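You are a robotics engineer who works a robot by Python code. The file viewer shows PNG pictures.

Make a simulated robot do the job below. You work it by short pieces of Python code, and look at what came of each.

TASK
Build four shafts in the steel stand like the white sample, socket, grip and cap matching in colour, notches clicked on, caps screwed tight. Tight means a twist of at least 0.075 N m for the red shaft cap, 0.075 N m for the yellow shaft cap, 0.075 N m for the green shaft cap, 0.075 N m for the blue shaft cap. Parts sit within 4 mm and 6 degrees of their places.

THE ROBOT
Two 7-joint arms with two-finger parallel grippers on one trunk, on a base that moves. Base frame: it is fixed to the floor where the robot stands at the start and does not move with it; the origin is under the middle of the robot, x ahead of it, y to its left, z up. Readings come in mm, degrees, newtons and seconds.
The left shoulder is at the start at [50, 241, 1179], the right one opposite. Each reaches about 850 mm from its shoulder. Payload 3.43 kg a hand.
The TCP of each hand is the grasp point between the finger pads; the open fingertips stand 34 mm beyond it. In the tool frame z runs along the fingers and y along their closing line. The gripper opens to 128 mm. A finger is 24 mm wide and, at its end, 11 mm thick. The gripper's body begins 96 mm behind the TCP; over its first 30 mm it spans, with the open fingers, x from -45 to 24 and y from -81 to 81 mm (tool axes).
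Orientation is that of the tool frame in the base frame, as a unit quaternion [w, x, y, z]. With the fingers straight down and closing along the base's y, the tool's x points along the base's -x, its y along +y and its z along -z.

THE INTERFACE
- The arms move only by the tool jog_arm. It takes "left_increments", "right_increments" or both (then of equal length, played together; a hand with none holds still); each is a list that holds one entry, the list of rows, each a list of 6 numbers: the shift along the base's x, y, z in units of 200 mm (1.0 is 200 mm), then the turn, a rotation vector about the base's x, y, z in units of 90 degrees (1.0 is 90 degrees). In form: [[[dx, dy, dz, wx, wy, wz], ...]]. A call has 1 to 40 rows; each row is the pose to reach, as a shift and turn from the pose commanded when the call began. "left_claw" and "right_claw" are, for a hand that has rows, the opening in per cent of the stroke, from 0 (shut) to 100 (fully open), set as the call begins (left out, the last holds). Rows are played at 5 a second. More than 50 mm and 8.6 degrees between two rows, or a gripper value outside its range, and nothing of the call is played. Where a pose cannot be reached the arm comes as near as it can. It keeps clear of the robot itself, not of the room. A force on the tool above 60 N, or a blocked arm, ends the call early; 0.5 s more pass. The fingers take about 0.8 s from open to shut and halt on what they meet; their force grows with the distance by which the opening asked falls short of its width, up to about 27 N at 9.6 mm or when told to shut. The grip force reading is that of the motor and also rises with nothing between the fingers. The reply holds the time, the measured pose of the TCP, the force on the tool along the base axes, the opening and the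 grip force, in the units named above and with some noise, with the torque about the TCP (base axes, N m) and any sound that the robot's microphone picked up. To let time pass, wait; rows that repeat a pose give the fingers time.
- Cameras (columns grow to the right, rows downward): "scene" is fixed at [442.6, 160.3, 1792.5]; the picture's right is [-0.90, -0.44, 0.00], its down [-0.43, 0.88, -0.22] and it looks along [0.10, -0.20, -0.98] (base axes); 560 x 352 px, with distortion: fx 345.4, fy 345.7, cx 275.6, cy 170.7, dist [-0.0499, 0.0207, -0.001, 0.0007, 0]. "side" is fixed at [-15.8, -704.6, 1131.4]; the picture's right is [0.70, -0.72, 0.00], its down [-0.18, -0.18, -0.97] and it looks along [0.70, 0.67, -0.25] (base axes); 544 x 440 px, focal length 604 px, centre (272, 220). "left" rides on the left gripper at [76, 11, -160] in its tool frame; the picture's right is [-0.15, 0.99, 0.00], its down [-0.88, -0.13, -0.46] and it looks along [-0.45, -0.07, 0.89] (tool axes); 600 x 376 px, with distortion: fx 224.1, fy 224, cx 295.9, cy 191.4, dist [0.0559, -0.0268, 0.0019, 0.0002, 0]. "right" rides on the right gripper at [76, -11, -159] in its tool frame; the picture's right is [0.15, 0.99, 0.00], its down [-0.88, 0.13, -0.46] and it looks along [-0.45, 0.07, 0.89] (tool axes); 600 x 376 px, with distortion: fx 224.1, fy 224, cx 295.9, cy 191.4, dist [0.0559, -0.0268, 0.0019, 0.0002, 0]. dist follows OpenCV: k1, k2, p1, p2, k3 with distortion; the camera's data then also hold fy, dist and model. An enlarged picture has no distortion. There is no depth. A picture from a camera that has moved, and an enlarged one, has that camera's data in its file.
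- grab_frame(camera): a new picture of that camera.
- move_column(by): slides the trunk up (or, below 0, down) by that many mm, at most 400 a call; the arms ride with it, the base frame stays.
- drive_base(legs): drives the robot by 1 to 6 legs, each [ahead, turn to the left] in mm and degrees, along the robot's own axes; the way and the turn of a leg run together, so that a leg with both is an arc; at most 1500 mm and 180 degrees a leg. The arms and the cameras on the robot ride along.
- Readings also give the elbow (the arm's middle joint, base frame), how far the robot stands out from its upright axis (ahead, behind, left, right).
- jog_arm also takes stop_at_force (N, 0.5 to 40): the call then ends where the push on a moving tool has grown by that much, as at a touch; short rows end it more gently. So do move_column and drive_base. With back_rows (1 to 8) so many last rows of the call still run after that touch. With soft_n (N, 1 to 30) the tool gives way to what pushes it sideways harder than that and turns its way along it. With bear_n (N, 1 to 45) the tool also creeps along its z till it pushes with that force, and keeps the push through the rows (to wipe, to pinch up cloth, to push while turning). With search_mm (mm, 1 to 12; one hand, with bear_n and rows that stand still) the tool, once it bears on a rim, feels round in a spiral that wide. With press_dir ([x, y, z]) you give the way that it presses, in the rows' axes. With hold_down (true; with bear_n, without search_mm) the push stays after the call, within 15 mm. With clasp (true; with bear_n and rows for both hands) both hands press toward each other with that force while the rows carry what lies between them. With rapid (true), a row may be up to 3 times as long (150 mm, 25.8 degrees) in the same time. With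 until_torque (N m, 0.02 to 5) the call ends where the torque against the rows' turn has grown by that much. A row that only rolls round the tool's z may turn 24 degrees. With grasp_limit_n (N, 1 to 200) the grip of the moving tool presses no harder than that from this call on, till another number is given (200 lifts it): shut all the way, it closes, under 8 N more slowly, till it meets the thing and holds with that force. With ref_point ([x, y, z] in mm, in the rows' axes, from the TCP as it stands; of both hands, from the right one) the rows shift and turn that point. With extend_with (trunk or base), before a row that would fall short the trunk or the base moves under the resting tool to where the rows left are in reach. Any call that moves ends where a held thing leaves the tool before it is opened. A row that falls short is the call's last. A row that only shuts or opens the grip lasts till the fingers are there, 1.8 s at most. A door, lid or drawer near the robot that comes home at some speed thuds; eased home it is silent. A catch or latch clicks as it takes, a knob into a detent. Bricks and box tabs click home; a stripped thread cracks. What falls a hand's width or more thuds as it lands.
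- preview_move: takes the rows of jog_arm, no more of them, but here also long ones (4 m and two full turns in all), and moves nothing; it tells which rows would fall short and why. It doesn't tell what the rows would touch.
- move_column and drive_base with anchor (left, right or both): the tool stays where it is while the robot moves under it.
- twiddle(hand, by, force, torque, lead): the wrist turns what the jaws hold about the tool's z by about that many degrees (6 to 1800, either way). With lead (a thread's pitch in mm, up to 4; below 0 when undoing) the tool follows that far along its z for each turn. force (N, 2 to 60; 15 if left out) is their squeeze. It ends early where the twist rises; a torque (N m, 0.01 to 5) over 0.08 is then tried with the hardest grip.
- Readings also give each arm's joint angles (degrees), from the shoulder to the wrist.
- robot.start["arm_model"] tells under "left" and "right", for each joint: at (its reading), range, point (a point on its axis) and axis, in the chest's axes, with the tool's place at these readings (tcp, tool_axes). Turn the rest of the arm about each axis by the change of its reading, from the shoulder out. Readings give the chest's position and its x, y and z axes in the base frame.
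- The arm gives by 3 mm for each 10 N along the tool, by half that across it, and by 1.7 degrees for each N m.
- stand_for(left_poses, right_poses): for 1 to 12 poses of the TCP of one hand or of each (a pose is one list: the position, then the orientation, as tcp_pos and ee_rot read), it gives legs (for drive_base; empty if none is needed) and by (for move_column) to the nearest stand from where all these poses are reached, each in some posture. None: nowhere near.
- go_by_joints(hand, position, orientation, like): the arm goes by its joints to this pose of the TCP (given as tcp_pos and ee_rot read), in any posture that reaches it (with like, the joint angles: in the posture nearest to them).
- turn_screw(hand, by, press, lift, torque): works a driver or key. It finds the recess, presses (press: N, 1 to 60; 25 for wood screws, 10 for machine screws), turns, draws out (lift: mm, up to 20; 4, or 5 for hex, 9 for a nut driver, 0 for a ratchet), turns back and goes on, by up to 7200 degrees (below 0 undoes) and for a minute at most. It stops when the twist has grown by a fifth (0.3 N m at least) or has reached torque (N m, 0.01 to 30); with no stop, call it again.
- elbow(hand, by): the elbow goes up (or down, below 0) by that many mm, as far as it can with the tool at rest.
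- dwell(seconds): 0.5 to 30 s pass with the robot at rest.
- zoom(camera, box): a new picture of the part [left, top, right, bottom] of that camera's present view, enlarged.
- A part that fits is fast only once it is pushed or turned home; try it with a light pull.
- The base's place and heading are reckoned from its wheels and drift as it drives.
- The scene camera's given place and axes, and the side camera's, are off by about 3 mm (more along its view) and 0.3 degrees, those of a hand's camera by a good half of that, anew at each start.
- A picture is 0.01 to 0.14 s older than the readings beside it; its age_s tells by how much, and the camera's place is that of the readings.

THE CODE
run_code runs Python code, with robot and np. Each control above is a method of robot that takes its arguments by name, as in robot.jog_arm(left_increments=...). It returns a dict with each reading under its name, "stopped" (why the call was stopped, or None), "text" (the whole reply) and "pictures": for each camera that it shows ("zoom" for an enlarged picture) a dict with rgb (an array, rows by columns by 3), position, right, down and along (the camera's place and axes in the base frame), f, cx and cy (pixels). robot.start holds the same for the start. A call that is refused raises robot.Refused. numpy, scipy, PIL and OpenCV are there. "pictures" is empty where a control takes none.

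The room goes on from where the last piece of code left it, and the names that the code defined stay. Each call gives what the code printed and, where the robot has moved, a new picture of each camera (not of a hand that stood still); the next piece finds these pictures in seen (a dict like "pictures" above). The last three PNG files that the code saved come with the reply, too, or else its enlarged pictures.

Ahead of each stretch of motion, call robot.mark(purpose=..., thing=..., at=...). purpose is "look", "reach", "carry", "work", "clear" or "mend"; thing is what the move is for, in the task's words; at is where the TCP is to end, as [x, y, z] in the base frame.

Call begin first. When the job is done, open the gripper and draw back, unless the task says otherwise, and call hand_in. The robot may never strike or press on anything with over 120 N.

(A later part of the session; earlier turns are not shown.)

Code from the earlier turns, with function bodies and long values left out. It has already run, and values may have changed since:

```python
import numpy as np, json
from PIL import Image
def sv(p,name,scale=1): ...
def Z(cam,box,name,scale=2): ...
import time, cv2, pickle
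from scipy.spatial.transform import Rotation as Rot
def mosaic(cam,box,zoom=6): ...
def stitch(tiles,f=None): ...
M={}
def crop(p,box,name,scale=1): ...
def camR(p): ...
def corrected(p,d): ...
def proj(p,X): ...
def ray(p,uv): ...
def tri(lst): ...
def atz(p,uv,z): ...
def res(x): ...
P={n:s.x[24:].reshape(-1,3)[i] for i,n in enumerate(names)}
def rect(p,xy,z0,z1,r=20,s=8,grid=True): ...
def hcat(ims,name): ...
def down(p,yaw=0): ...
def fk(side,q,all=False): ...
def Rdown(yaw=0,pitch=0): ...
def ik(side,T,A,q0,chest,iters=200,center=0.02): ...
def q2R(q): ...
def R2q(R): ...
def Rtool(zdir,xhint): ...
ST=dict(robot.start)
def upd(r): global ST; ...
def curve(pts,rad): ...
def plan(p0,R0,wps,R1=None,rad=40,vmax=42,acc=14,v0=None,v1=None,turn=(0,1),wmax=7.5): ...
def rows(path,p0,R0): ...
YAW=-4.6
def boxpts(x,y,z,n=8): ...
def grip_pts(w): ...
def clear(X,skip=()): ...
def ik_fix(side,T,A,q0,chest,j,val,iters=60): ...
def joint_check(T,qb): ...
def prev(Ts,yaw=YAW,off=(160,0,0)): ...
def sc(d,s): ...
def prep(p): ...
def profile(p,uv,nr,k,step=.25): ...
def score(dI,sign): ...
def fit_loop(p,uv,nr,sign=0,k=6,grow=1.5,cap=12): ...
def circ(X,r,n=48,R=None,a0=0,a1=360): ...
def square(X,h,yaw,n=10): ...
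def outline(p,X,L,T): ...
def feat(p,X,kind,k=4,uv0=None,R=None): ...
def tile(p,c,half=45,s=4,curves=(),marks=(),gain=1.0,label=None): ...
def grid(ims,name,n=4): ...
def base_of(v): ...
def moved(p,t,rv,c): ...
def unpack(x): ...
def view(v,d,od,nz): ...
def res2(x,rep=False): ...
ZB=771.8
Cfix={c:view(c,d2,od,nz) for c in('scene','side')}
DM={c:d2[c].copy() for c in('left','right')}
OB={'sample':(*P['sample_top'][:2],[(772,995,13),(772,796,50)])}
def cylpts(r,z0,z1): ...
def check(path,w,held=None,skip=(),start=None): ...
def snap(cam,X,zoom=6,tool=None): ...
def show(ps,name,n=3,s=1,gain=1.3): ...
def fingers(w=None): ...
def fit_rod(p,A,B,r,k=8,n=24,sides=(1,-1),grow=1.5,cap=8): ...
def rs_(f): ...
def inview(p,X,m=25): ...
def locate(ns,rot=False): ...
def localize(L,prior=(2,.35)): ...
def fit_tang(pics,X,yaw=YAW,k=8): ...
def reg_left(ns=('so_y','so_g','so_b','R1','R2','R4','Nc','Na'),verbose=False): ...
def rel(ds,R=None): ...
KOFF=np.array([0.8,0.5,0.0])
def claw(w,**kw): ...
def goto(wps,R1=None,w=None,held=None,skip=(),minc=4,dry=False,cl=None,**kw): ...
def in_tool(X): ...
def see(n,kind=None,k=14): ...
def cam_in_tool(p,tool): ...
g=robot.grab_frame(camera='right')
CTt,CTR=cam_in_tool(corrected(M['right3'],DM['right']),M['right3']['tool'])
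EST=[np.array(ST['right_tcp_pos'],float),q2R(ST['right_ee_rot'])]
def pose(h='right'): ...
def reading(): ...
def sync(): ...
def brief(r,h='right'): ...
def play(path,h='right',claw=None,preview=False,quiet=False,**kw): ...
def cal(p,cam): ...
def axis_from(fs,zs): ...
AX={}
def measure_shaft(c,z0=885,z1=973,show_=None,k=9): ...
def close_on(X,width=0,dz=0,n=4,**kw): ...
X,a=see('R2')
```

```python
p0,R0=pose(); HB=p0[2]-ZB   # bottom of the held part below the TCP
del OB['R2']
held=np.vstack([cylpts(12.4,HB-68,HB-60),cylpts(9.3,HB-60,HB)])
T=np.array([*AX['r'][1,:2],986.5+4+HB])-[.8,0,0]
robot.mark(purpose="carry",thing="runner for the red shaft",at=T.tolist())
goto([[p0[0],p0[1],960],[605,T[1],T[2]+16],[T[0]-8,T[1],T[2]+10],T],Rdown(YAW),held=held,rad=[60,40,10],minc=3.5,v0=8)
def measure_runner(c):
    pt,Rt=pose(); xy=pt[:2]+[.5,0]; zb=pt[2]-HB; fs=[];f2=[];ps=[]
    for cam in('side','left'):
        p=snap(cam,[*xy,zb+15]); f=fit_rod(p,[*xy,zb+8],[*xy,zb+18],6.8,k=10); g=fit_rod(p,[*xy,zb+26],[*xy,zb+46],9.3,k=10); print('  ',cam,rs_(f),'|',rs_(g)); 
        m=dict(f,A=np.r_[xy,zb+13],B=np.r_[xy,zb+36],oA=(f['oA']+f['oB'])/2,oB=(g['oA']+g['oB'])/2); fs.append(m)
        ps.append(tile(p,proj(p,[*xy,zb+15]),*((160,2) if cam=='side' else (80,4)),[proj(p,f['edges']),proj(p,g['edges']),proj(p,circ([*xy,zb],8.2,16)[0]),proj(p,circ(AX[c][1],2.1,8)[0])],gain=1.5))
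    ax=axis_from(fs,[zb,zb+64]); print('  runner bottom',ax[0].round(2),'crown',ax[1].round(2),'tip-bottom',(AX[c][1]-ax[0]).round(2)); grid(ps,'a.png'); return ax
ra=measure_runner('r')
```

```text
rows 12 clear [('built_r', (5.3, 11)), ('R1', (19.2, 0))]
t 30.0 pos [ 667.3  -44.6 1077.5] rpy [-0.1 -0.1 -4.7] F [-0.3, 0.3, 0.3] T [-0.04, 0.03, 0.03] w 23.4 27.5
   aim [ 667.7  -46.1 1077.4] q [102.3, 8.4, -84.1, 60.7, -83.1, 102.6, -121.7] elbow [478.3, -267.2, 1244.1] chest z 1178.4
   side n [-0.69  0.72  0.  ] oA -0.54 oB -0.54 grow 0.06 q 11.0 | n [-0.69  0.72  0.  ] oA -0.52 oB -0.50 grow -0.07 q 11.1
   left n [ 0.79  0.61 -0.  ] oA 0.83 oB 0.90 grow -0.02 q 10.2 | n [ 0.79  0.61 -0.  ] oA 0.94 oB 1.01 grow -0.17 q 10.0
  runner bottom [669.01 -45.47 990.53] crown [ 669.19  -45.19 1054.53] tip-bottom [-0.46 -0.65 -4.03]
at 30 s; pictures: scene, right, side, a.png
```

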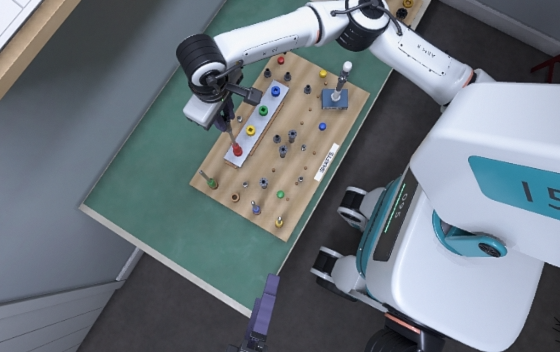

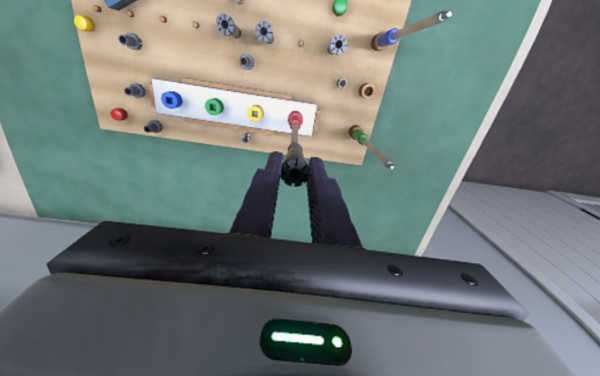

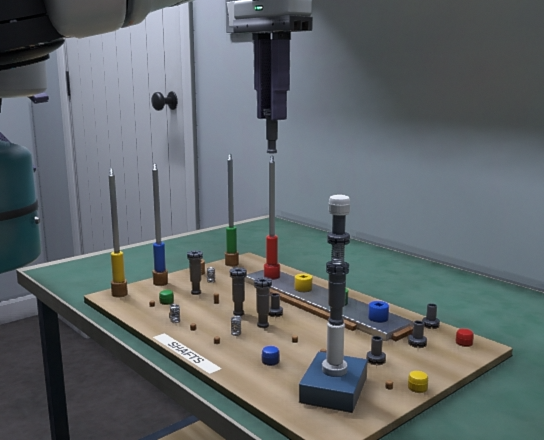

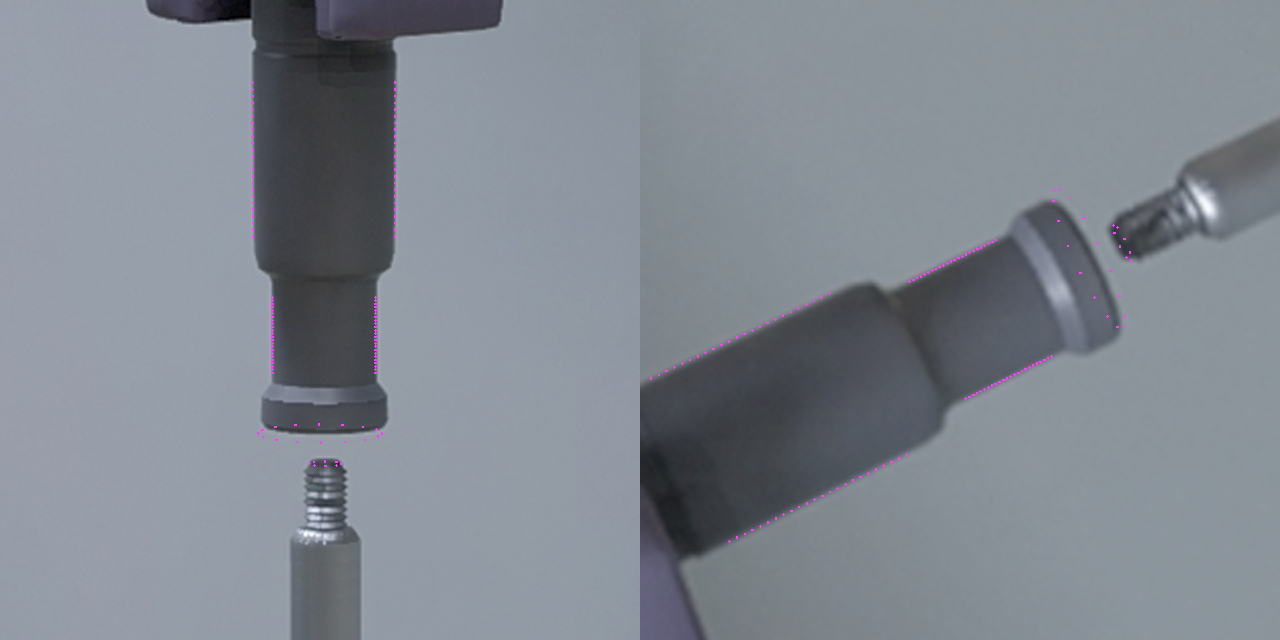

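```python
def slide(d,depth,force=6,first=(2,5,9,13,17),step=10,last=(6,3,1),**kw):
    zs=[z for z in first if z<depth-last[0]]; z0=zs[-1] if zs else 0
    n=max(1,int(np.ceil((depth-last[0]-z0)/step))); zs+=list(np.linspace(z0,depth-last[0],n+1)[1:])+[depth-l for l in last[1:]]+[depth]
    return play(rel([[d[0],d[1],-z] for z in zs]),stop_at_force=force,**kw)
def profile_view(c,z0=845,z1=1005,name='a.png',s=4):
    xy=P['so_'+c][:2]; ims=[]
    for cam in('side','left'):
        p=snap(cam,[*xy,(z0+z1)/2],min(6,(620 if cam=='side' else 1100)/(z1-z0))); ims.append(rect(p,xy,z0,z1,28,s))
    hcat(ims,name)
d=(AX['r'][1]-ra[0])[:2]
robot.mark(purpose="carry",thing="runner for the red shaft",at=(pose()[0]+[d[0],d[1],-137]).tolist())
r=slide(d,138.2)
profile_view('r')
```

```text
t 36.4 pos [668.4 -47.8 941.2] rpy [-0.1  0.1 -4.8] F [-0.2, -0.6, 3.2] T [0.01, 0.04, 0.03] w 23.4 27.1
at 36 s; pictures: scene, right, side, a.png
```

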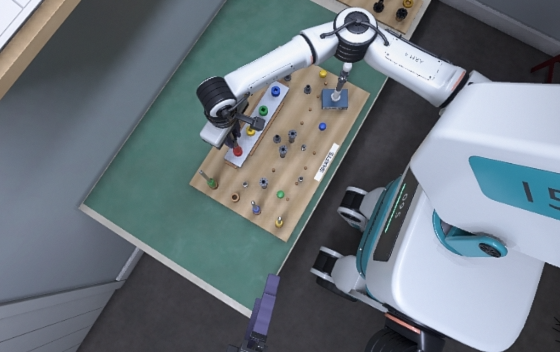

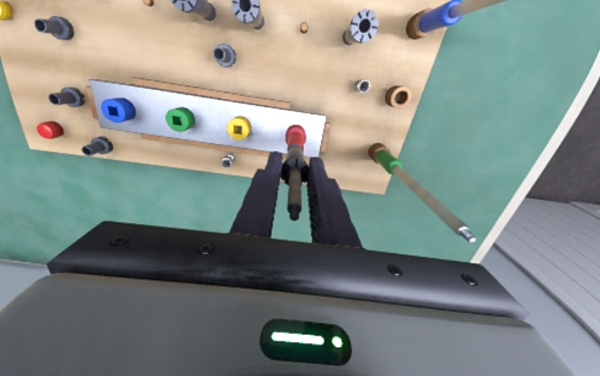

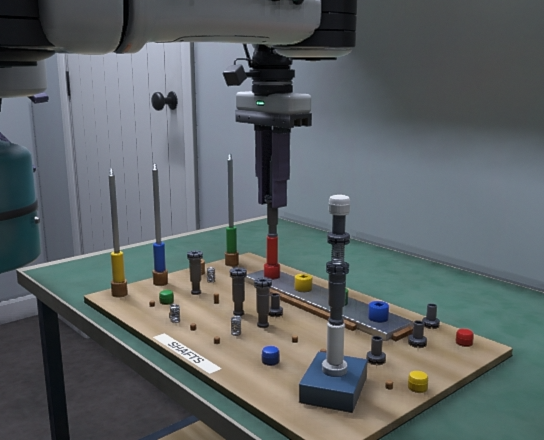

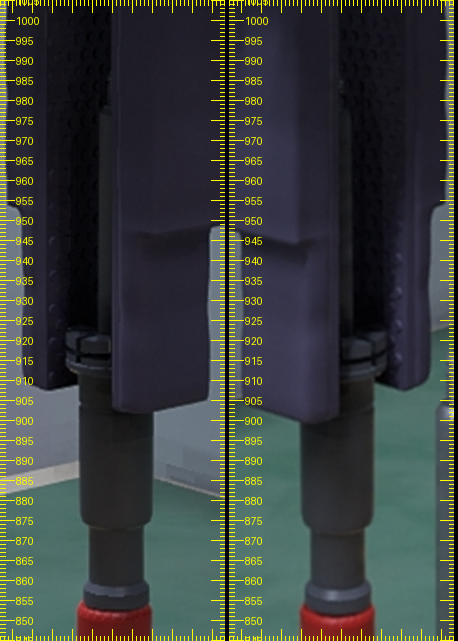

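```python
OB['built_r']=(*P['so_r'][:2],[(772,987,4.7),(772,923,12.4)])
robot.mark(purpose="clear",thing="runner on the red shaft",at=pose()[0].tolist())
claw(38)
p0,R0=pose(); T=np.array([*P['Sfar'][:2],816.5])-KOFF
robot.mark(purpose="reach",thing="spring for the red shaft",at=T.tolist())
goto([p0+R0@[-45,0,0],[T[0],T[1]+10,925],[T[0],T[1],860],T],Rdown(YAW),rad=[18,45,20],vmax=35)
def see_spring(n,k=16):
    p=snap('right',P[n]); X0=np.array([*P[n][:2],795.3]); f=fit_rod(p,X0-[0,0,19],X0-[0,0,2],6.9,k=k); print('  ',rs_(f))
    X0=X0+f['n']*f['oB']*[1,1,0]
    c,uv,nr=outline(p,X0,*circ(X0,6.9,40)); keep=nr[:,1]>-.2; d,e,q=fit_loop(p,uv[keep],nr[keep],0,k,grow=1)
    X=atz(p,c+d,795.3); print(' ',n,'seen',X.round(2),'in tool',in_tool(X).round(2),'q %.1f'%q)
    grid([tile(p,c,130,2,[proj(p,f['edges']),proj(p,circ(X,6.9,24)[0]),proj(p,fingers())],gain=1.5)],'a.png'); return X
X=see_spring('Sfar')
```

```text
t 37.2 pos [668.7 -47.  938.3] rpy [-0.1  0.1 -4.8] F [0.1, -0.2, -0.1] T [0.02, 0.01, -0.01] w 38.4 0.1
rows 10 clear [('built_r', (6.2, 0)), ('Sfar', (11.7, 8))]
t 40.0 pos [ 711.7 -143.1  816.7] rpy [ 0.1  0.  -4.2] F [0.0, 0.4, -0.2] T [-0.04, -0.01, 0.02] w 38.4 0.1
   aim [ 711.5 -142.9  816.5] q [78.5, 16.9, -93.6, 55.3, -95.2, 78.1, -136.4] elbow [469.0, -315.1, 1114.7] chest z 1178.4
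   n [-0.05  1.    0.  ] oA -0.62 oB -0.60 grow 0.33 q 10.5
  Sfar seen [ 711.41 -142.99  795.3 ] in tool [ 0.18 -0.08 21.27] q 12.8
at 40 s; pictures: scene, right, side, a.png
```

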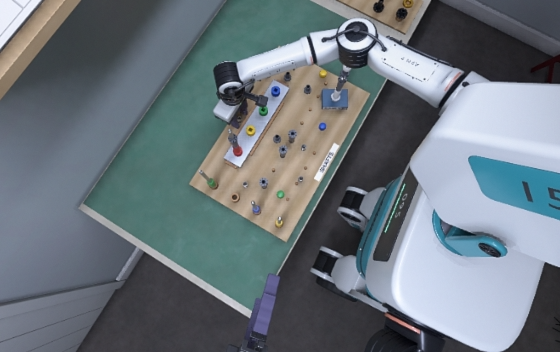

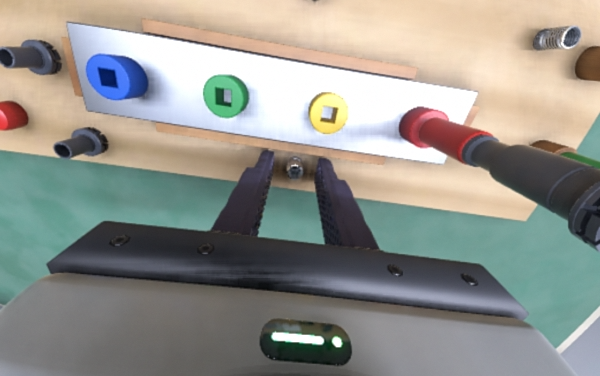

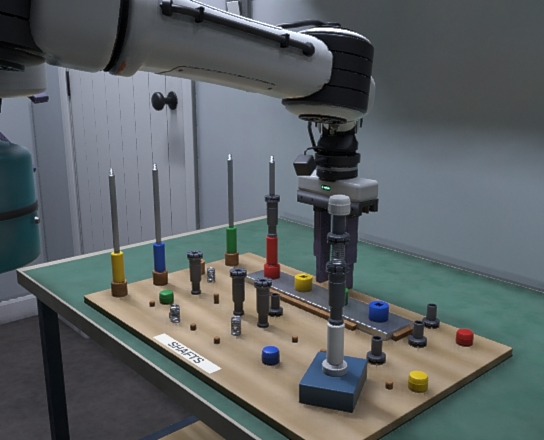

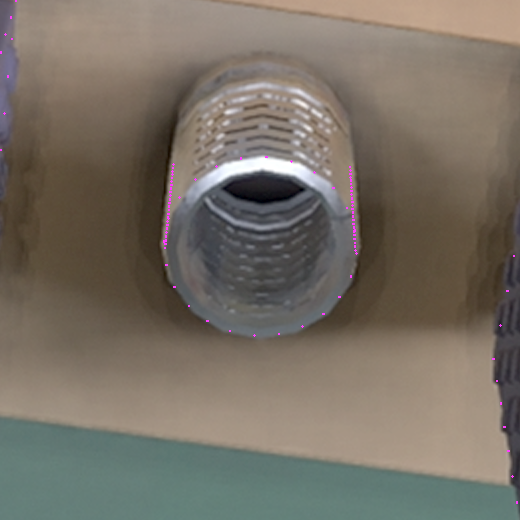

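```python
ax=measure_shaft('r',z0=930)
r=close_on(X,width=8)
assert 10<r['right_gripper_width']<16
p0,R0=pose(); HB=p0[2]-ZB; del OB['Sfar']
held=cylpts(7,HB-24,HB)
T=np.array([*AX['r'][1,:2],986.5+4+HB])-[.8,0,0]
robot.mark(purpose="carry",thing="spring for the red shaft",at=T.tolist())
goto([[p0[0],p0[1],930],[697,-110,T[2]+16],[T[0]+3,T[1]-7,T[2]+11],T],Rdown(YAW),held=held,rad=[60,40,10],minc=3.5,v0=8)
def measure_held(c,r,za,zb_,tipz=986.5):
    """held short part of radius r, seen between za and zb_ above its bottom"""
    pt,Rt=pose(); xy=pt[:2]+[.5,0]; zb=pt[2]-HB; fs=[];ps=[];ts=[]
    for cam in('side','left'):
        p=snap(cam,[*xy,zb]); f=fit_rod(p,[*xy,zb+za],[*xy,zb+zb_],r,k=10 if cam=='side' else 6); print('  ',cam,rs_(f))
        o=(f['oA']+f['oB'])/2; fs.append(dict(f,oA=o,oB=o))
        g=fit_rod(p,[*AX[c][1,:2],955],[*AX[c][1,:2],974],4.7,k=6); ts.append(g)
        ps.append((p,cam,[proj(p,f['edges']),proj(p,g['edges'])]))
    B=axis_from(fs,[zb])[0]; tip=axis_from(ts,[975])[0]; print('  bottom',B.round(2),'shaft',tip.round(2),'shaft-bottom',(tip-B)[:2].round(2))
    grid([tile(p,proj(p,[*xy,zb]),*((120,2) if cam=='side' else (60,4)),cs+[proj(p,circ(B,r,16)[0])],gain=1.5) for p,cam,cs in ps],'a.png'); return (tip-B)[:2]
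d=measure_held('r',7,1,6)
```

```text
side n [-0.69  0.72  0.  ] oA -0.10 oB -0.12 grow -0.07 q 9.9
   left n [ 0.79  0.61 -0.  ] oA 0.22 oB 0.22 grow -0.02 q 9.0
  shaft r foot [0.17 0.12] tip [668.49 -46.31 986.5 ] [0.24 0.05]
t 41.3 pos [ 711.5 -143.   816.5] rpy [ 0.1  0.  -4.2] F [-0.6, 0.3, 0.6] T [-0.02, -0.01, -0.01] w 13.2 15.6
rows 12 clear [('built_r', (3.9, 11)), ('so_y', (24.8, 0))]
t 44.2 pos [ 668.4  -46.5 1035.1] rpy [ 0.1 -0.1 -4.7] F [-0.4, -0.5, 0.6] T [0.03, 0.0, 0.01] w 13.2 15.7
   aim [ 667.7  -46.3 1035.2] q [99.0, 10.3, -87.1, 64.8, -83.9, 97.7, -120.3] elbow [478.5, -281.4, 1227.4] chest z 1178.8
   side n [-0.69  0.72  0.  ] oA 0.27 oB 0.12 grow -0.19 q 9.8
   left n [ 0.79  0.61 -0.  ] oA 0.68 oB 0.69 grow -0.28 q 10.2
  bottom [668.82 -45.75 990.45] shaft [668.46 -46.26 975.  ] shaft-bottom [-0.35 -0.52]
at 44 s; pictures: scene, right, side, a.png
```

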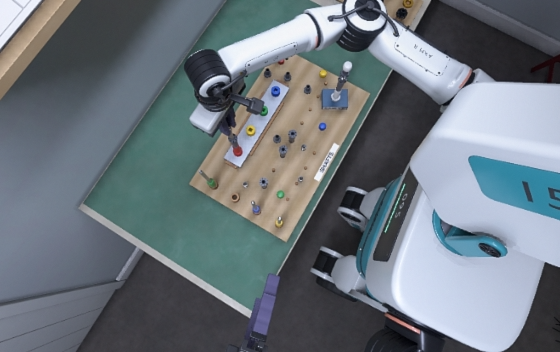

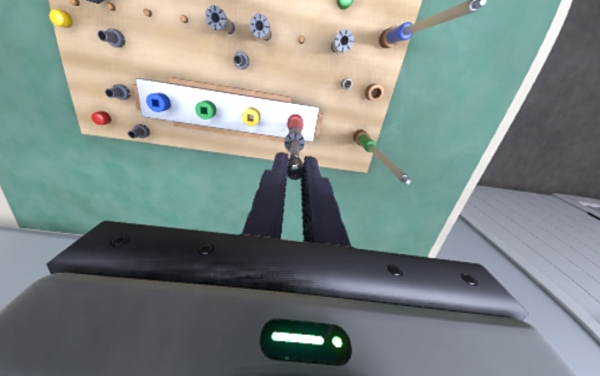

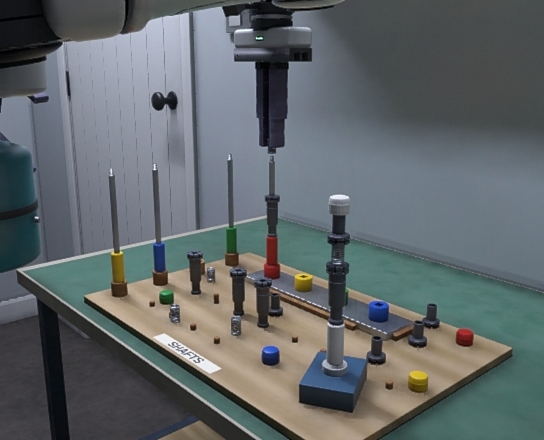

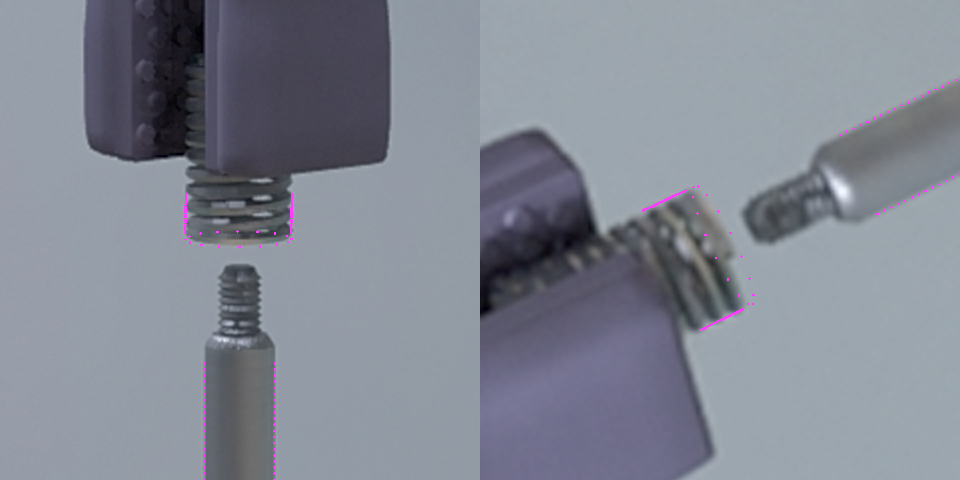

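```python
z0=pose()[0][2]
robot.mark(purpose="carry",thing="spring for the red shaft",at=(pose()[0]+[d[0],d[1],-68]).tolist())
r=slide(d,68.6,force=5)
profile_view('r',900,1000,'b.png')
assert z0-r['right_tcp_pos'][2]>65
OB['built_r']=(*P['so_r'][:2],[(772,987,4.7),(772,923,12.4),(772,947,7)])
robot.mark(purpose="clear",thing="spring on the red shaft",at=pose()[0].tolist())
claw(36)
p0,R0=pose(); T=np.array([*P['Nd'][:2],817.5])-KOFF
robot.mark(purpose="reach",thing="notch for the red shaft",at=T.tolist())
goto([p0+R0@[42,0,0],[T[0],T[1],925],T],Rdown(YAW),rad=[20,50],vmax=38)
X,a=see('Nd')
grid([tile(a,proj(a,X),130,2,[proj(a,circ(X,5.1,24)[0]),proj(a,fingers())],gain=1.6)],'a.png')
```

```text
t 47.9 pos [668.  -47.1 966.3] rpy [ 0.1 -0.1 -4.7] F [0.2, -0.5, 0.1] T [0.0, 0.0, 0.02] w 13.2 15.6
t 48.4 pos [668.  -47.  966.2] rpy [ 0.1 -0.1 -4.7] F [0.0, -0.6, 0.8] T [0.03, -0.01, 0.01] w 36.4 0.1
rows 10 clear [('Nd', (6.2, 9)), ('built_r', (10.6, 0)), ('R4', (15.1, 6)), ('R3', (35.1, 5))]
t 50.8 pos [ 579.4 -135.8  817.6] rpy [ 0.1 -0.1 -4.7] F [0.0, -0.8, 0.2] T [-0.02, 0.02, -0.06] w 36.4 0.0
   aim [ 580.1 -137.6  817.5] q [78.6, 33.2, -97.7, 96.9, -101.4, 77.4, -109.7] elbow [438.8, -395.4, 1121.0] chest z 1178.8
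  Nd seen [ 581.3  -137.82  802.84] map diff [ 0.36 -0.72] in tool [-1.47 -0.74 14.7 ] grow 0.28 q 4.9
at 51 s; pictures: scene, right, side, b.png, a.png
```

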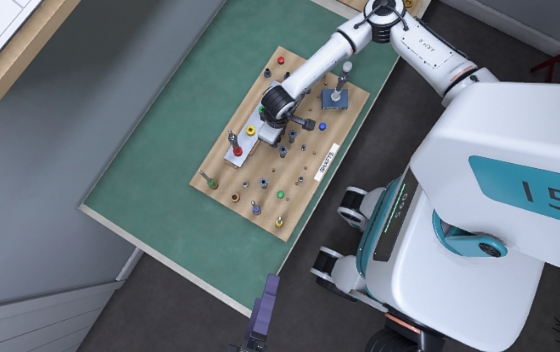

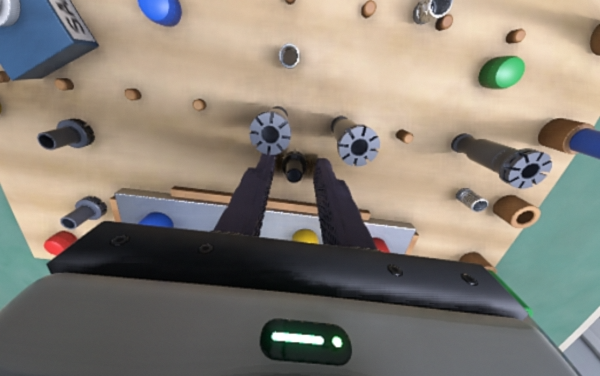

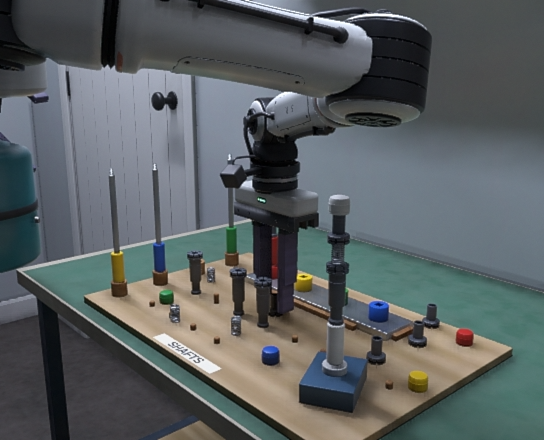

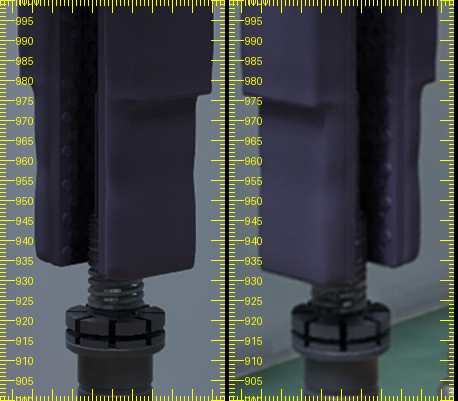

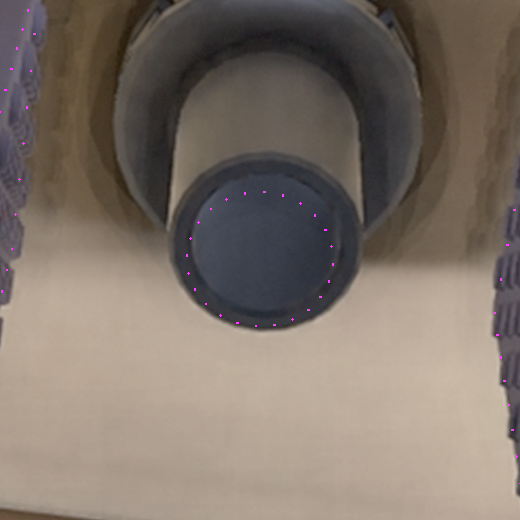

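```python
def see_top(n,rs,z=None,k=18,name='b.png',half=130):
    X0=np.array([*P[n][:2],z or P[n][2]]); p=snap('right',X0); U=[];N=[]
    for r_ in rs:
        c,uv,nr=outline(p,X0,*circ(X0,r_,48)); U.append(uv);N.append(nr)
    d,e,q=fit_loop(p,np.vstack(U),np.vstack(N),0,k,grow=1.5,cap=6); X=atz(p,c+d,X0[2])
    print(' ',n,'seen',X.round(2),'in tool',in_tool(X).round(2),'grow px %.1f q %.1f'%(e,q))
    grid([tile(p,c+d,half,1,[proj(p,circ(X,r_,24)[0]) for r_ in rs]+[proj(p,fingers())],gain=1.6)],name); return X
X=see_top('Nd',(5.1,6.7))
assert np.abs(in_tool(X)[:2]).max()<1.5
r=close_on(X)
assert 10<r['right_gripper_width']<16
p0,R0=pose(); HB=p0[2]-ZB; del OB['Nd']
held=np.vstack([cylpts(6.8,HB-31,HB-8),cylpts(12,HB-8,HB)])
T=np.array([*AX['r'][1,:2],986.5+4+HB])-[1,.4,0]
robot.mark(purpose="carry",thing="notch for the red shaft",at=T.tolist())
goto([[p0[0],p0[1],940],[622,-94,T[2]+16],[T[0]-6,T[1]-6,T[2]+11],T],Rdown(YAW),held=held,rad=[60,40,10],minc=3.5,v0=8)
d=measure_held('r',11.85,1,7)
```

```text
Nd seen [ 579.94 -137.51  802.84] in tool [-0.09 -0.54 14.69] grow px 0.2 q 6.5
t 52.2 pos [ 580.4 -136.2  817.2] rpy [ 0.1 -0.1 -4.7] F [0.3, 0.1, 0.6] T [0.04, -0.01, 0.03] w 13.0 26.8
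rows 12 clear [('built_r', (7.3, 11)), ('R4', (15.1, 0))]
t 55.0 pos [ 668.2  -46.  1036.6] rpy [-0.   0.2 -4.7] F [0.0, 0.7, 0.1] T [0.02, 0.01, -0.01] w 13.0 27.1
   aim [ 667.5  -46.7 1036.1] q [99.2, 10.0, -86.8, 63.7, -83.8, 98.5, -120.9] elbow [480.8, -273.9, 1226.0] chest z 1177.7
   side n [-0.69  0.72  0.  ] oA -1.67 oB -1.65 grow 0.04 q 9.8
   left n [ 0.79  0.61 -0.  ] oA 0.68 oB 0.68 grow -0.16 q 10.4
  bottom [669.75 -47.31 990.67] shaft [668.51 -46.26 975.  ] shaft-bottom [-1.25  1.05]
at 55 s; pictures: scene, right, side, b.png, a.png
```

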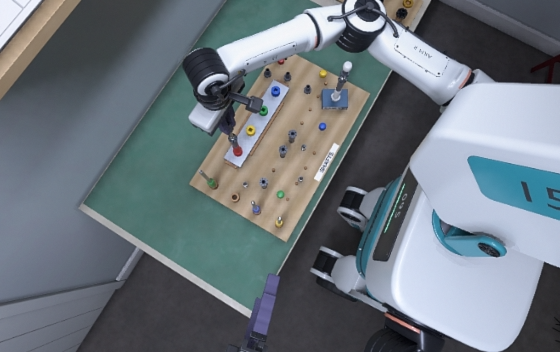

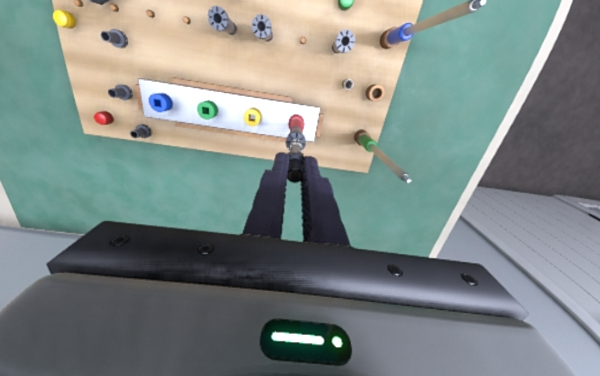

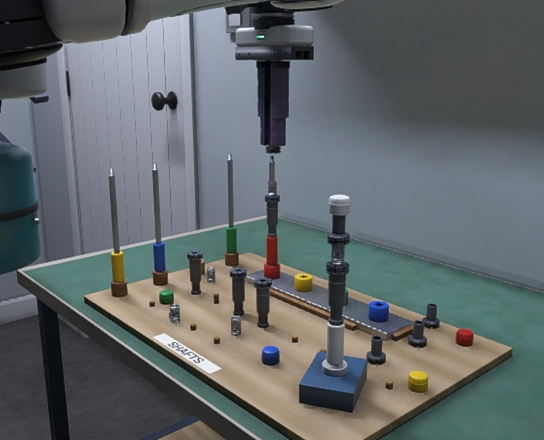

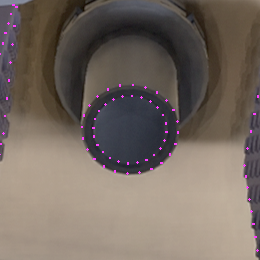

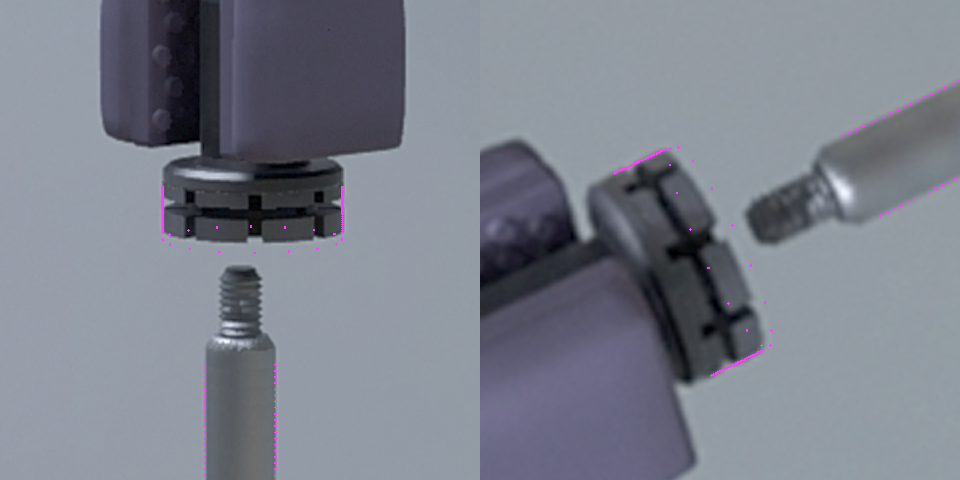

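```python
z0=pose()[0][2]
robot.mark(purpose="carry",thing="notch for the red shaft",at=(pose()[0]+[d[0],d[1],-46]).tolist())
r=slide(d,47,force=6,first=(1,3.5,7,11,15,19),last=(8,5,3,1.5))
print('down',z0-r['right_tcp_pos'][2])
profile_view('r',915,1000,'a.png',s=6)
```

```text
t 58.3 pos [667.4 -45.4 992. ] rpy [ 0.  -0.2 -4.7] F [0.4, 0.6, 4.1] T [0.06, -0.16, -0.02] w 13.0 27.3
   ! heard: snap
down 44.286396596944314
at 58 s; pictures: scene, right, side, a.png
```

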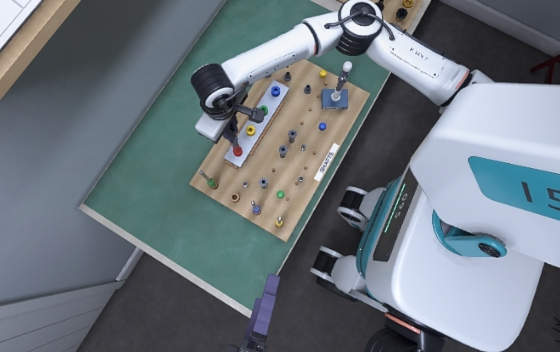

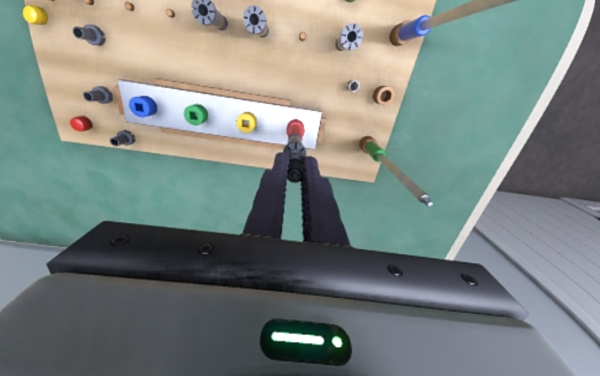

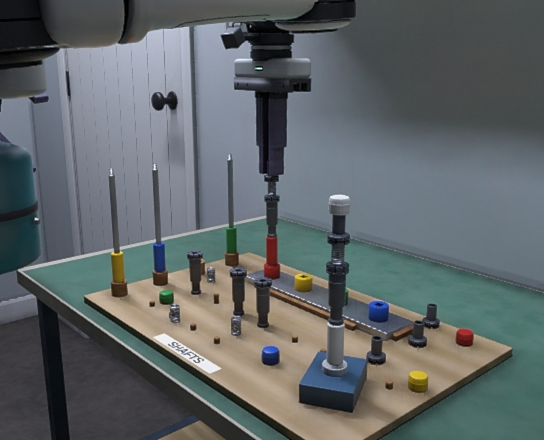

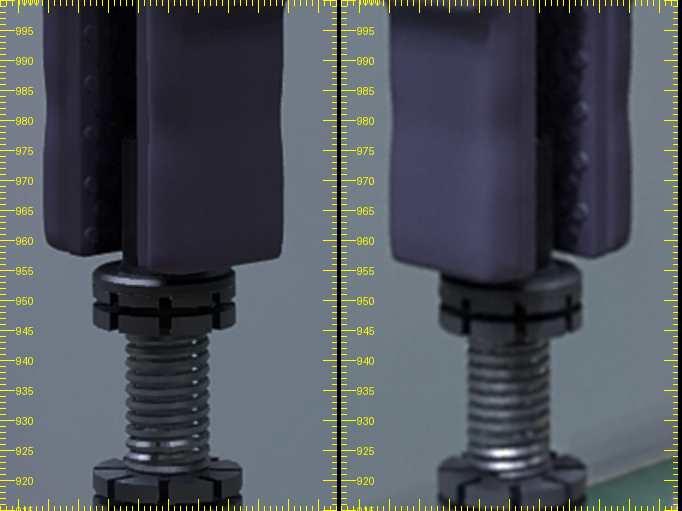

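```python
def grip_view(c):
    xy=P['so_'+c][:2]; ims=[]
    for cam in('side','left'):
        p=snap(cam,[*xy,835]); ims.append(rect(p,xy,795,865,16,6))
    return ims
g0=grip_view('r')
robot.mark(purpose="work",thing="notch on the red shaft, light pull",at=(pose()[0]+[0,0,3]).tolist())
r=play(rel([[0,0,2],[0,0,4],[0,0,4],[0,0,4]]))
g1=grip_view('r'); hcat([g0[0],g1[0],g0[1],g1[1]],'a.png')
```

```text
t 59.4 pos [666.8 -45.7 993. ] rpy [ 0.1  0.  -4.6] F [0.7, -0.4, 0.6] T [0.01, -0.1, -0.04] w 13.0 26.7
at 59 s; pictures: scene, side, a.png
```

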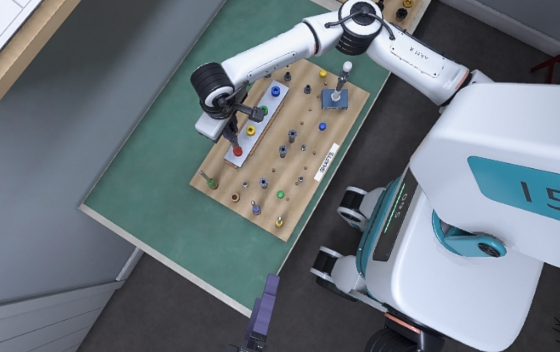

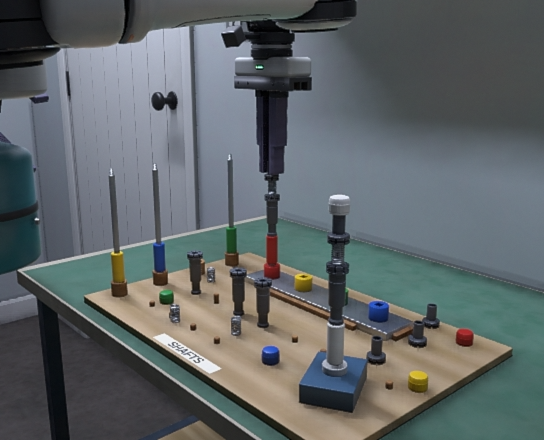

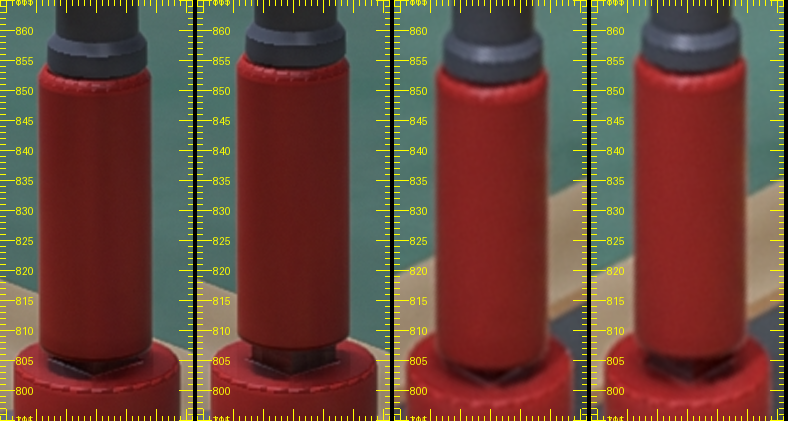

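```python
robot.mark(purpose="work",thing="notch on the red shaft",at=(pose()[0]+[0,0,-3]).tolist())
r=play(rel([[0,0,-1.5],[0,0,-2.8],[0,0,-2.8]]))
OB['built_r']=(*P['so_r'][:2],[(772,987,4.7),(772,955,12.4),(772,977,7)])
robot.mark(purpose="clear",thing="notch on the red shaft",at=pose()[0].tolist())
claw(40)
p0,R0=pose(); T=np.array([*P['cap_r'][:2],809.5])-KOFF
robot.mark(purpose="reach",thing="red cap",at=T.tolist())
goto([p0+R0@[-42,0,0],[T[0],T[1],905],T],Rdown(-20),rad=[20,50],vmax=42,turn=(.15,.75))
def see_cap(n,k=18):
    X0=np.array([*P[n][:2],ZB]); p=snap('right',X0+[0,0,10])
    c,uv,nr=outline(p,X0+[0,0,1],*circ(X0+[0,0,1],10.9,48)); c2,uv2,nr2=outline(p,X0+[0,0,14],*circ(X0+[0,0,14],10.8,48))
    k1=nr[:,1]<-.2;k2=nr2[:,1]>.1
    d,e,q=fit_loop(p,np.vstack([uv[k1],uv2[k2]]),np.vstack([nr[k1],nr2[k2]]),0,k,grow=3); X=atz(p,(c+c2)/2+d,ZB+7.5)
    print(' ',n,'seen',X.round(2),'in tool',in_tool(X).round(2),'grow px %.1f q %.1f'%(e,q))
    grid([tile(p,c+d,140,1,[uv[k1]+d,uv2[k2]+d,proj(p,fingers())],gain=1.4)],'b.png'); return X
X=see_cap('cap_r')
ax=measure_shaft('r',z0=958,z1=975)
profile_view('r',900,1000,'a.png',s=6)
```

```text
t 60.0 pos [667.  -45.7 991.9] rpy [ 0.  -0.1 -4.7] F [1.1, 0.4, 1.4] T [0.03, -0.2, -0.01] w 13.0 26.9
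t 60.8 pos [665.4 -46.5 989.9] rpy [ 0.  -0.1 -4.7] F [-0.3, -0.3, 1.3] T [0.01, 0.0, 0.0] w 39.6 0.1
rows 15 clear [('built_r', (7.3, 0)), ('cap_r', (8.1, 13)), ('Na', (30.3, 11)), ('so_b', (96.1, 7))]
t 64.2 pos [ 684.5 -382.2  809.1] rpy [ -0.2   0.5 -19.8] F [-0.1, -0.1, -0.4] T [0.0, -0.04, -0.03] w 39.6 0.0
   aim [ 684.1 -381.9  809.5] q [77.3, 44.9, -93.8, 61.3, -91.7, 75.0, -143.3] elbow [402.7, -445.1, 1124.4] chest z 1177.6
  cap_r seen [ 685.12 -382.49  779.3 ] in tool [-1.12 -0.13 30.06] grow px 1.1 q 11.4
   side n [-0.69  0.72  0.  ] oA -2.29 oB -2.21 grow 0.02 q 5.7
   left n [ 0.79  0.61 -0.  ] oA 0.01 oB -0.04 grow 1.77 q 5.6
  shaft r foot [ 2.22 -2.1 ] tip [669.53 -48.14 986.5 ] [ 1.27 -1.77]
at 64 s; pictures: scene, right, side, b.png, a.png
```

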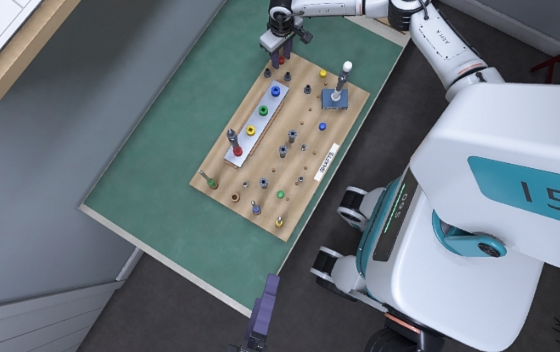

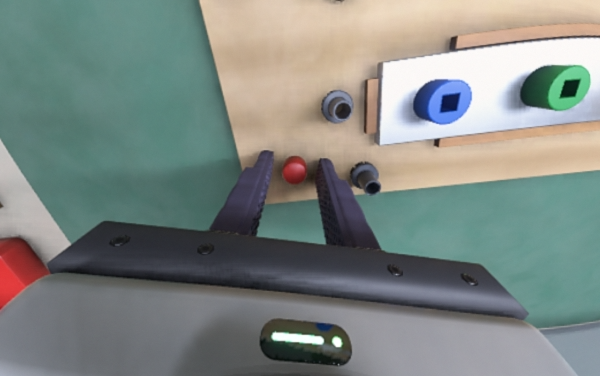

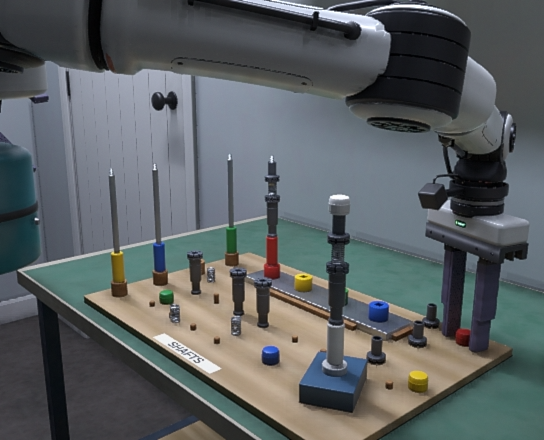

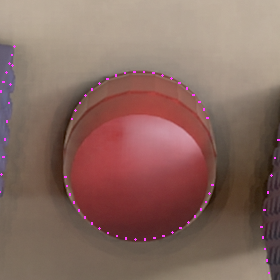

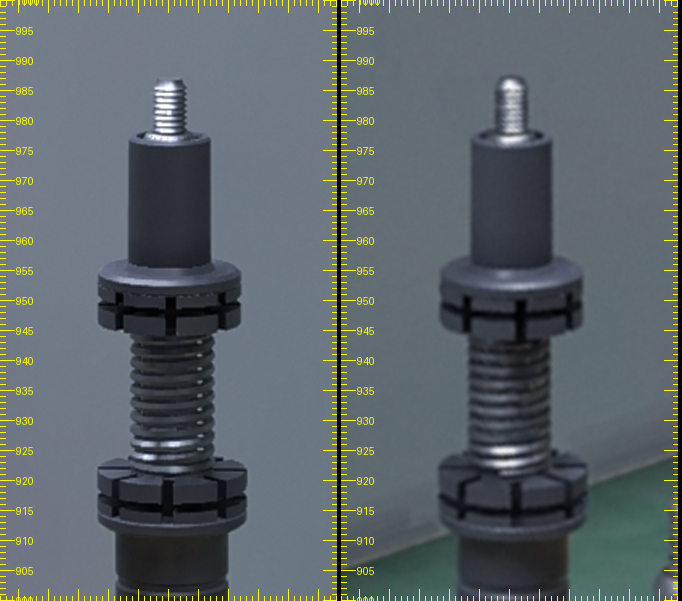

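```python
def measure_top(c):
    xy=P['so_'+c][:2]; fs=[]
    for cam in('side','left'):
        p=snap(cam,[*xy,965]); f=fit_rod(p,[*xy,958],[*xy,974],6.75,k=12 if cam=='side' else 7); print('  ',cam,rs_(f)); o=(f['oA']+f['oB'])/2; fs.append(dict(f,oA=o,oB=o))
    X=axis_from(fs,[966])[0]; e=X[:2]-xy; AX[c]=np.array([[*xy,795],[*(xy+e*191.5/171),986.5]]); print('  tip',AX[c][1].round(2),e.round(2)); return AX[c]
ax=measure_top('r')
robot.mark(purpose="reach",thing="red cap",at=[X[0],X[1],809.5])
r=close_on(X)
assert 18<r['right_gripper_width']<24
X=see_cap('cap_r')
p0,R0=pose(); HB=p0[2]-ZB; del OB['cap_r']
held=cylpts(11,HB-18,HB)
T=np.array([*AX['r'][1,:2],986.5+4+HB])-[1.3,0,0]
robot.mark(purpose="carry",thing="red cap",at=T.tolist())
goto([[p0[0],p0[1],890],[672,-130,T[2]+16],[T[0],T[1]-8,T[2]+11],T],Rdown(YAW),held=held,rad=[55,60,10],minc=3.5,v0=8,turn=(.2,.8))
def measure_cap(c):
    pt,Rt=pose(); xy=pt[:2]+[.5,0]; zb=pt[2]-HB; fs=[];ps=[]
    for cam in('side','left'):
        p=snap(cam,[*xy,zb]); ps.append(rect(p,AX[c][1,:2],zb-22,zb+20,24,10))
    hcat(ps,'a.png')
measure_cap('r')
a=snap('right',pose()[0]-[0,0,HB]); 
```

```text
side n [-0.69  0.72  0.  ] oA -0.16 oB -0.19 grow 0.08 q 10.7
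   left n [ 0.79  0.61 -0.  ] oA -0.32 oB -0.31 grow 0.01 q 9.9
  tip [668.12 -46.76 986.5 ] [-0.12 -0.35]
t 65.1 pos [ 685.9 -381.   809.1] rpy [ -0.1   0.6 -19.8] F [0.1, 0.4, 0.2] T [0.02, 0.03, 0.0] w 20.8 27.1
  cap_r seen [ 685.08 -381.83  779.3 ] in tool [ 0.23  0.04 29.97] grow px 1.2 q 11.5
rows 16 clear [('built_r', (6.0, 15)), ('Na', (29.3, 0)), ('so_b', (97.4, 6))]
t 68.7 pos [ 667.7  -47.9 1027.6] rpy [-0.   0.1 -4.8] F [1.3, -0.8, 0.0] T [-0.01, 0.01, -0.01] w 20.8 27.6
   aim [ 666.8  -46.8 1028. ] q [98.6, 10.9, -87.6, 65.5, -83.9, 97.1, -120.0] elbow [484.1, -282.6, 1224.7] chest z 1177.9
at 69 s; pictures: scene, right, side, b.png, a.png
```

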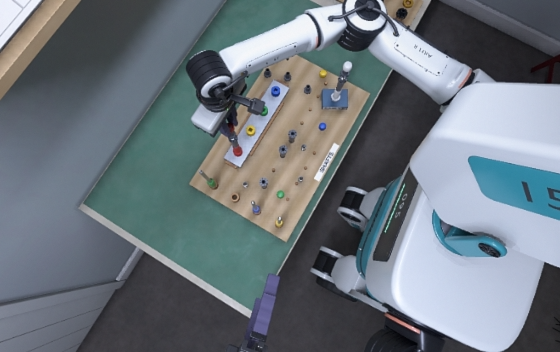

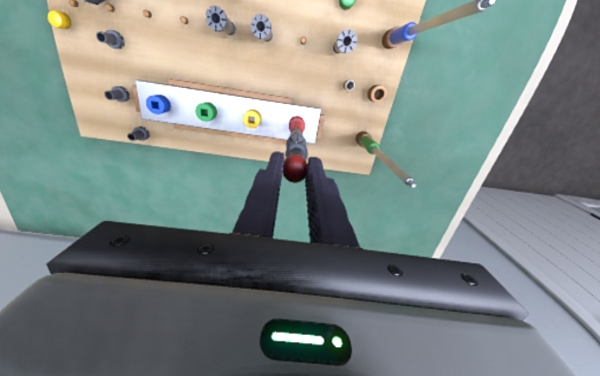

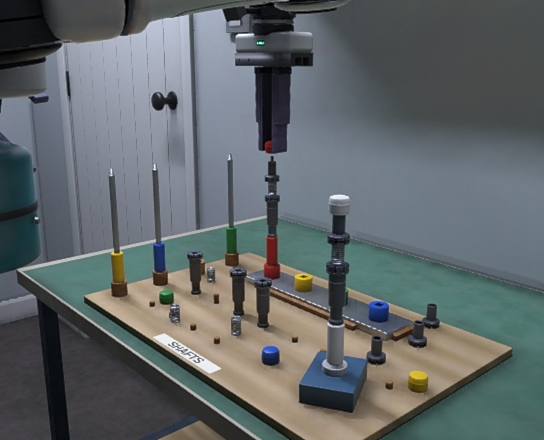

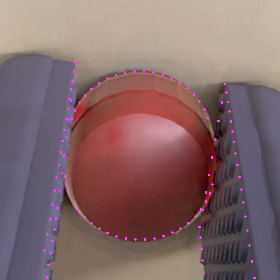

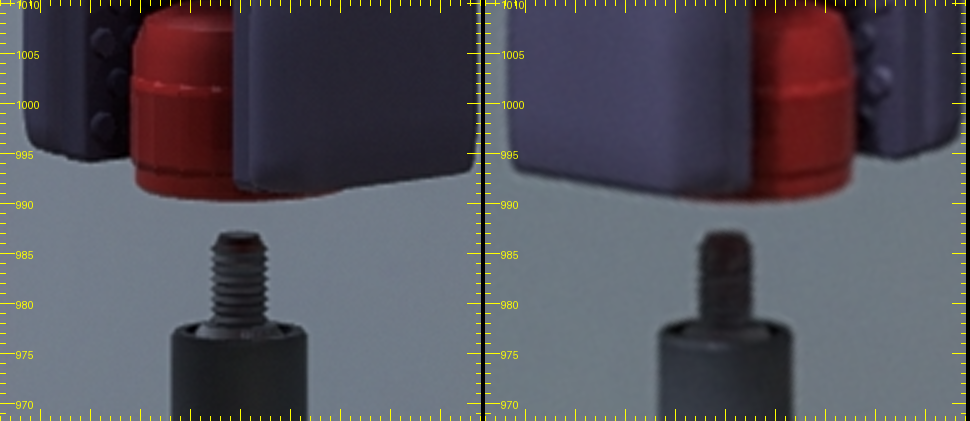

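```python
p=snap('side',P['cap_b']); f=fit_rod(p,[*P['cap_b'][:2],ZB+4],[*P['cap_b'][:2],ZB+9],11,k=8); print('free cap',rs_(f)); RC=11+f['grow']
def cap_offset(c):
    pt,Rt=pose(); xy=pt[:2]+[.5,0]; zb=pt[2]-HB+.5; fs=[];ims=[];ts=[]
    for cam in('side','left'):
        p=snap(cam,[*xy,zb]); v=np.r_[xy,zb]-p['position']; u=np.cross([0,0,1],v); u/=np.linalg.norm(u)
        f0=fit_rod(p,[*xy,958],[*xy,974],6.75,k=16 if cam=='side' else 8); o=(f0['oA']+f0['oB'])/2; ts.append(dict(f0,oA=o,oB=o))
        side=1 if f0['n']@Rt[:,0]>0 else -1
        # the edge that shows between the fingers, on the camera's side of the hand
        best=None
        g=p['rgb'].astype(float); a_=np.arange(6,16,.05); prof=0
        for z in np.arange(4,9,.5):
            uv=proj(p,np.r_[xy,zb+z]+side*a_[:,None]*f0['n']).astype(np.float32); I=cv2.remap(p['rgb'],uv[None,:,0],uv[None,:,1],cv2.INTER_LINEAR)[0].astype(float); prof=prof+I/10
        col={'r':[1,-.5,-.5],'g':[-.5,1,-.5],'b':[-.5,-.5,1],'y':[.5,.5,-1]}[c]; s_=prof@col; hi=np.percentile(s_[:40],50); lo=np.median(s_[-25:])
        i=np.where(s_>lo+.35*(hi-lo))[0].max(); e=side*(a_[i]-RC); fs.append(dict(f0,oA=e,oB=e)); print('  ',cam,'cap %.2f tube %.2f contrast %.0f q %.1f'%(e,o,hi-lo,f0['q']))
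        ims.append((p,cam,np.array([np.r_[xy,zb+z]+side*a_[i]*f0['n'] for z in range(2,11)]),f0['edges']))
    B=axis_from(fs,[zb])[0]; S=axis_from(ts,[966])[0]; d=(S-B)[:2]; print('  cap',B.round(2),'shaft',S.round(2),'d',d.round(2))
    grid([tile(p,proj(p,[*xy,zb-5]),*((120,2) if cam=='side' else (60,4)),[proj(p,e1),proj(p,e2)],gain=1.3) for p,cam,e1,e2 in ims],'b.png'); return d
d=cap_offset('r')
assert np.linalg.norm(d-[1.2,1.4])<.7
z0=pose()[0][2]
robot.mark(purpose="carry",thing="red cap",at=(pose()[0]+[d[0],d[1],-12]).tolist())
r=play(rel([[d[0],d[1],-z] for z in(.5,2,3.5,5,6.5,8,9.5,11,12.5,14,15.5,16.5)]),stop_at_force=3.5)
print('down',z0-r['right_tcp_pos'][2])
def cap_view(c,name='a.png'):
    hcat([rect(snap(cam,[*AX[c][1,:2],985]),AX[c][1,:2],965,1003,24,10) for cam in('side','left')],name)
cap_view('r')
```

```text
free cap n [-0.7   0.72  0.  ] oA 0.27 oB 0.30 grow 0.19 q 10.5
   side cap -0.09 tube 0.05 contrast 64 q 11.0
   left cap -1.26 tube 0.64 contrast 86 q 10.3
  cap [666.77 -48.11 990.87] shaft [668.06 -46.67 966.  ] d [1.3  1.44]
t 71.3 pos [ 668.   -46.2 1017.5] rpy [ 0.2  0.  -4.8] F [0.4, 0.4, 0.4] T [0.03, -0.02, 0.02] w 20.8 27.1
   ! stopped in row 11 (right hand): the force on the tool changed by as much as was asked; the commanded pose now lies on the row's line, as far along as the tool got
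down 10.338354416807306
at 71 s; pictures: scene, right, side, b.png, a.png
```

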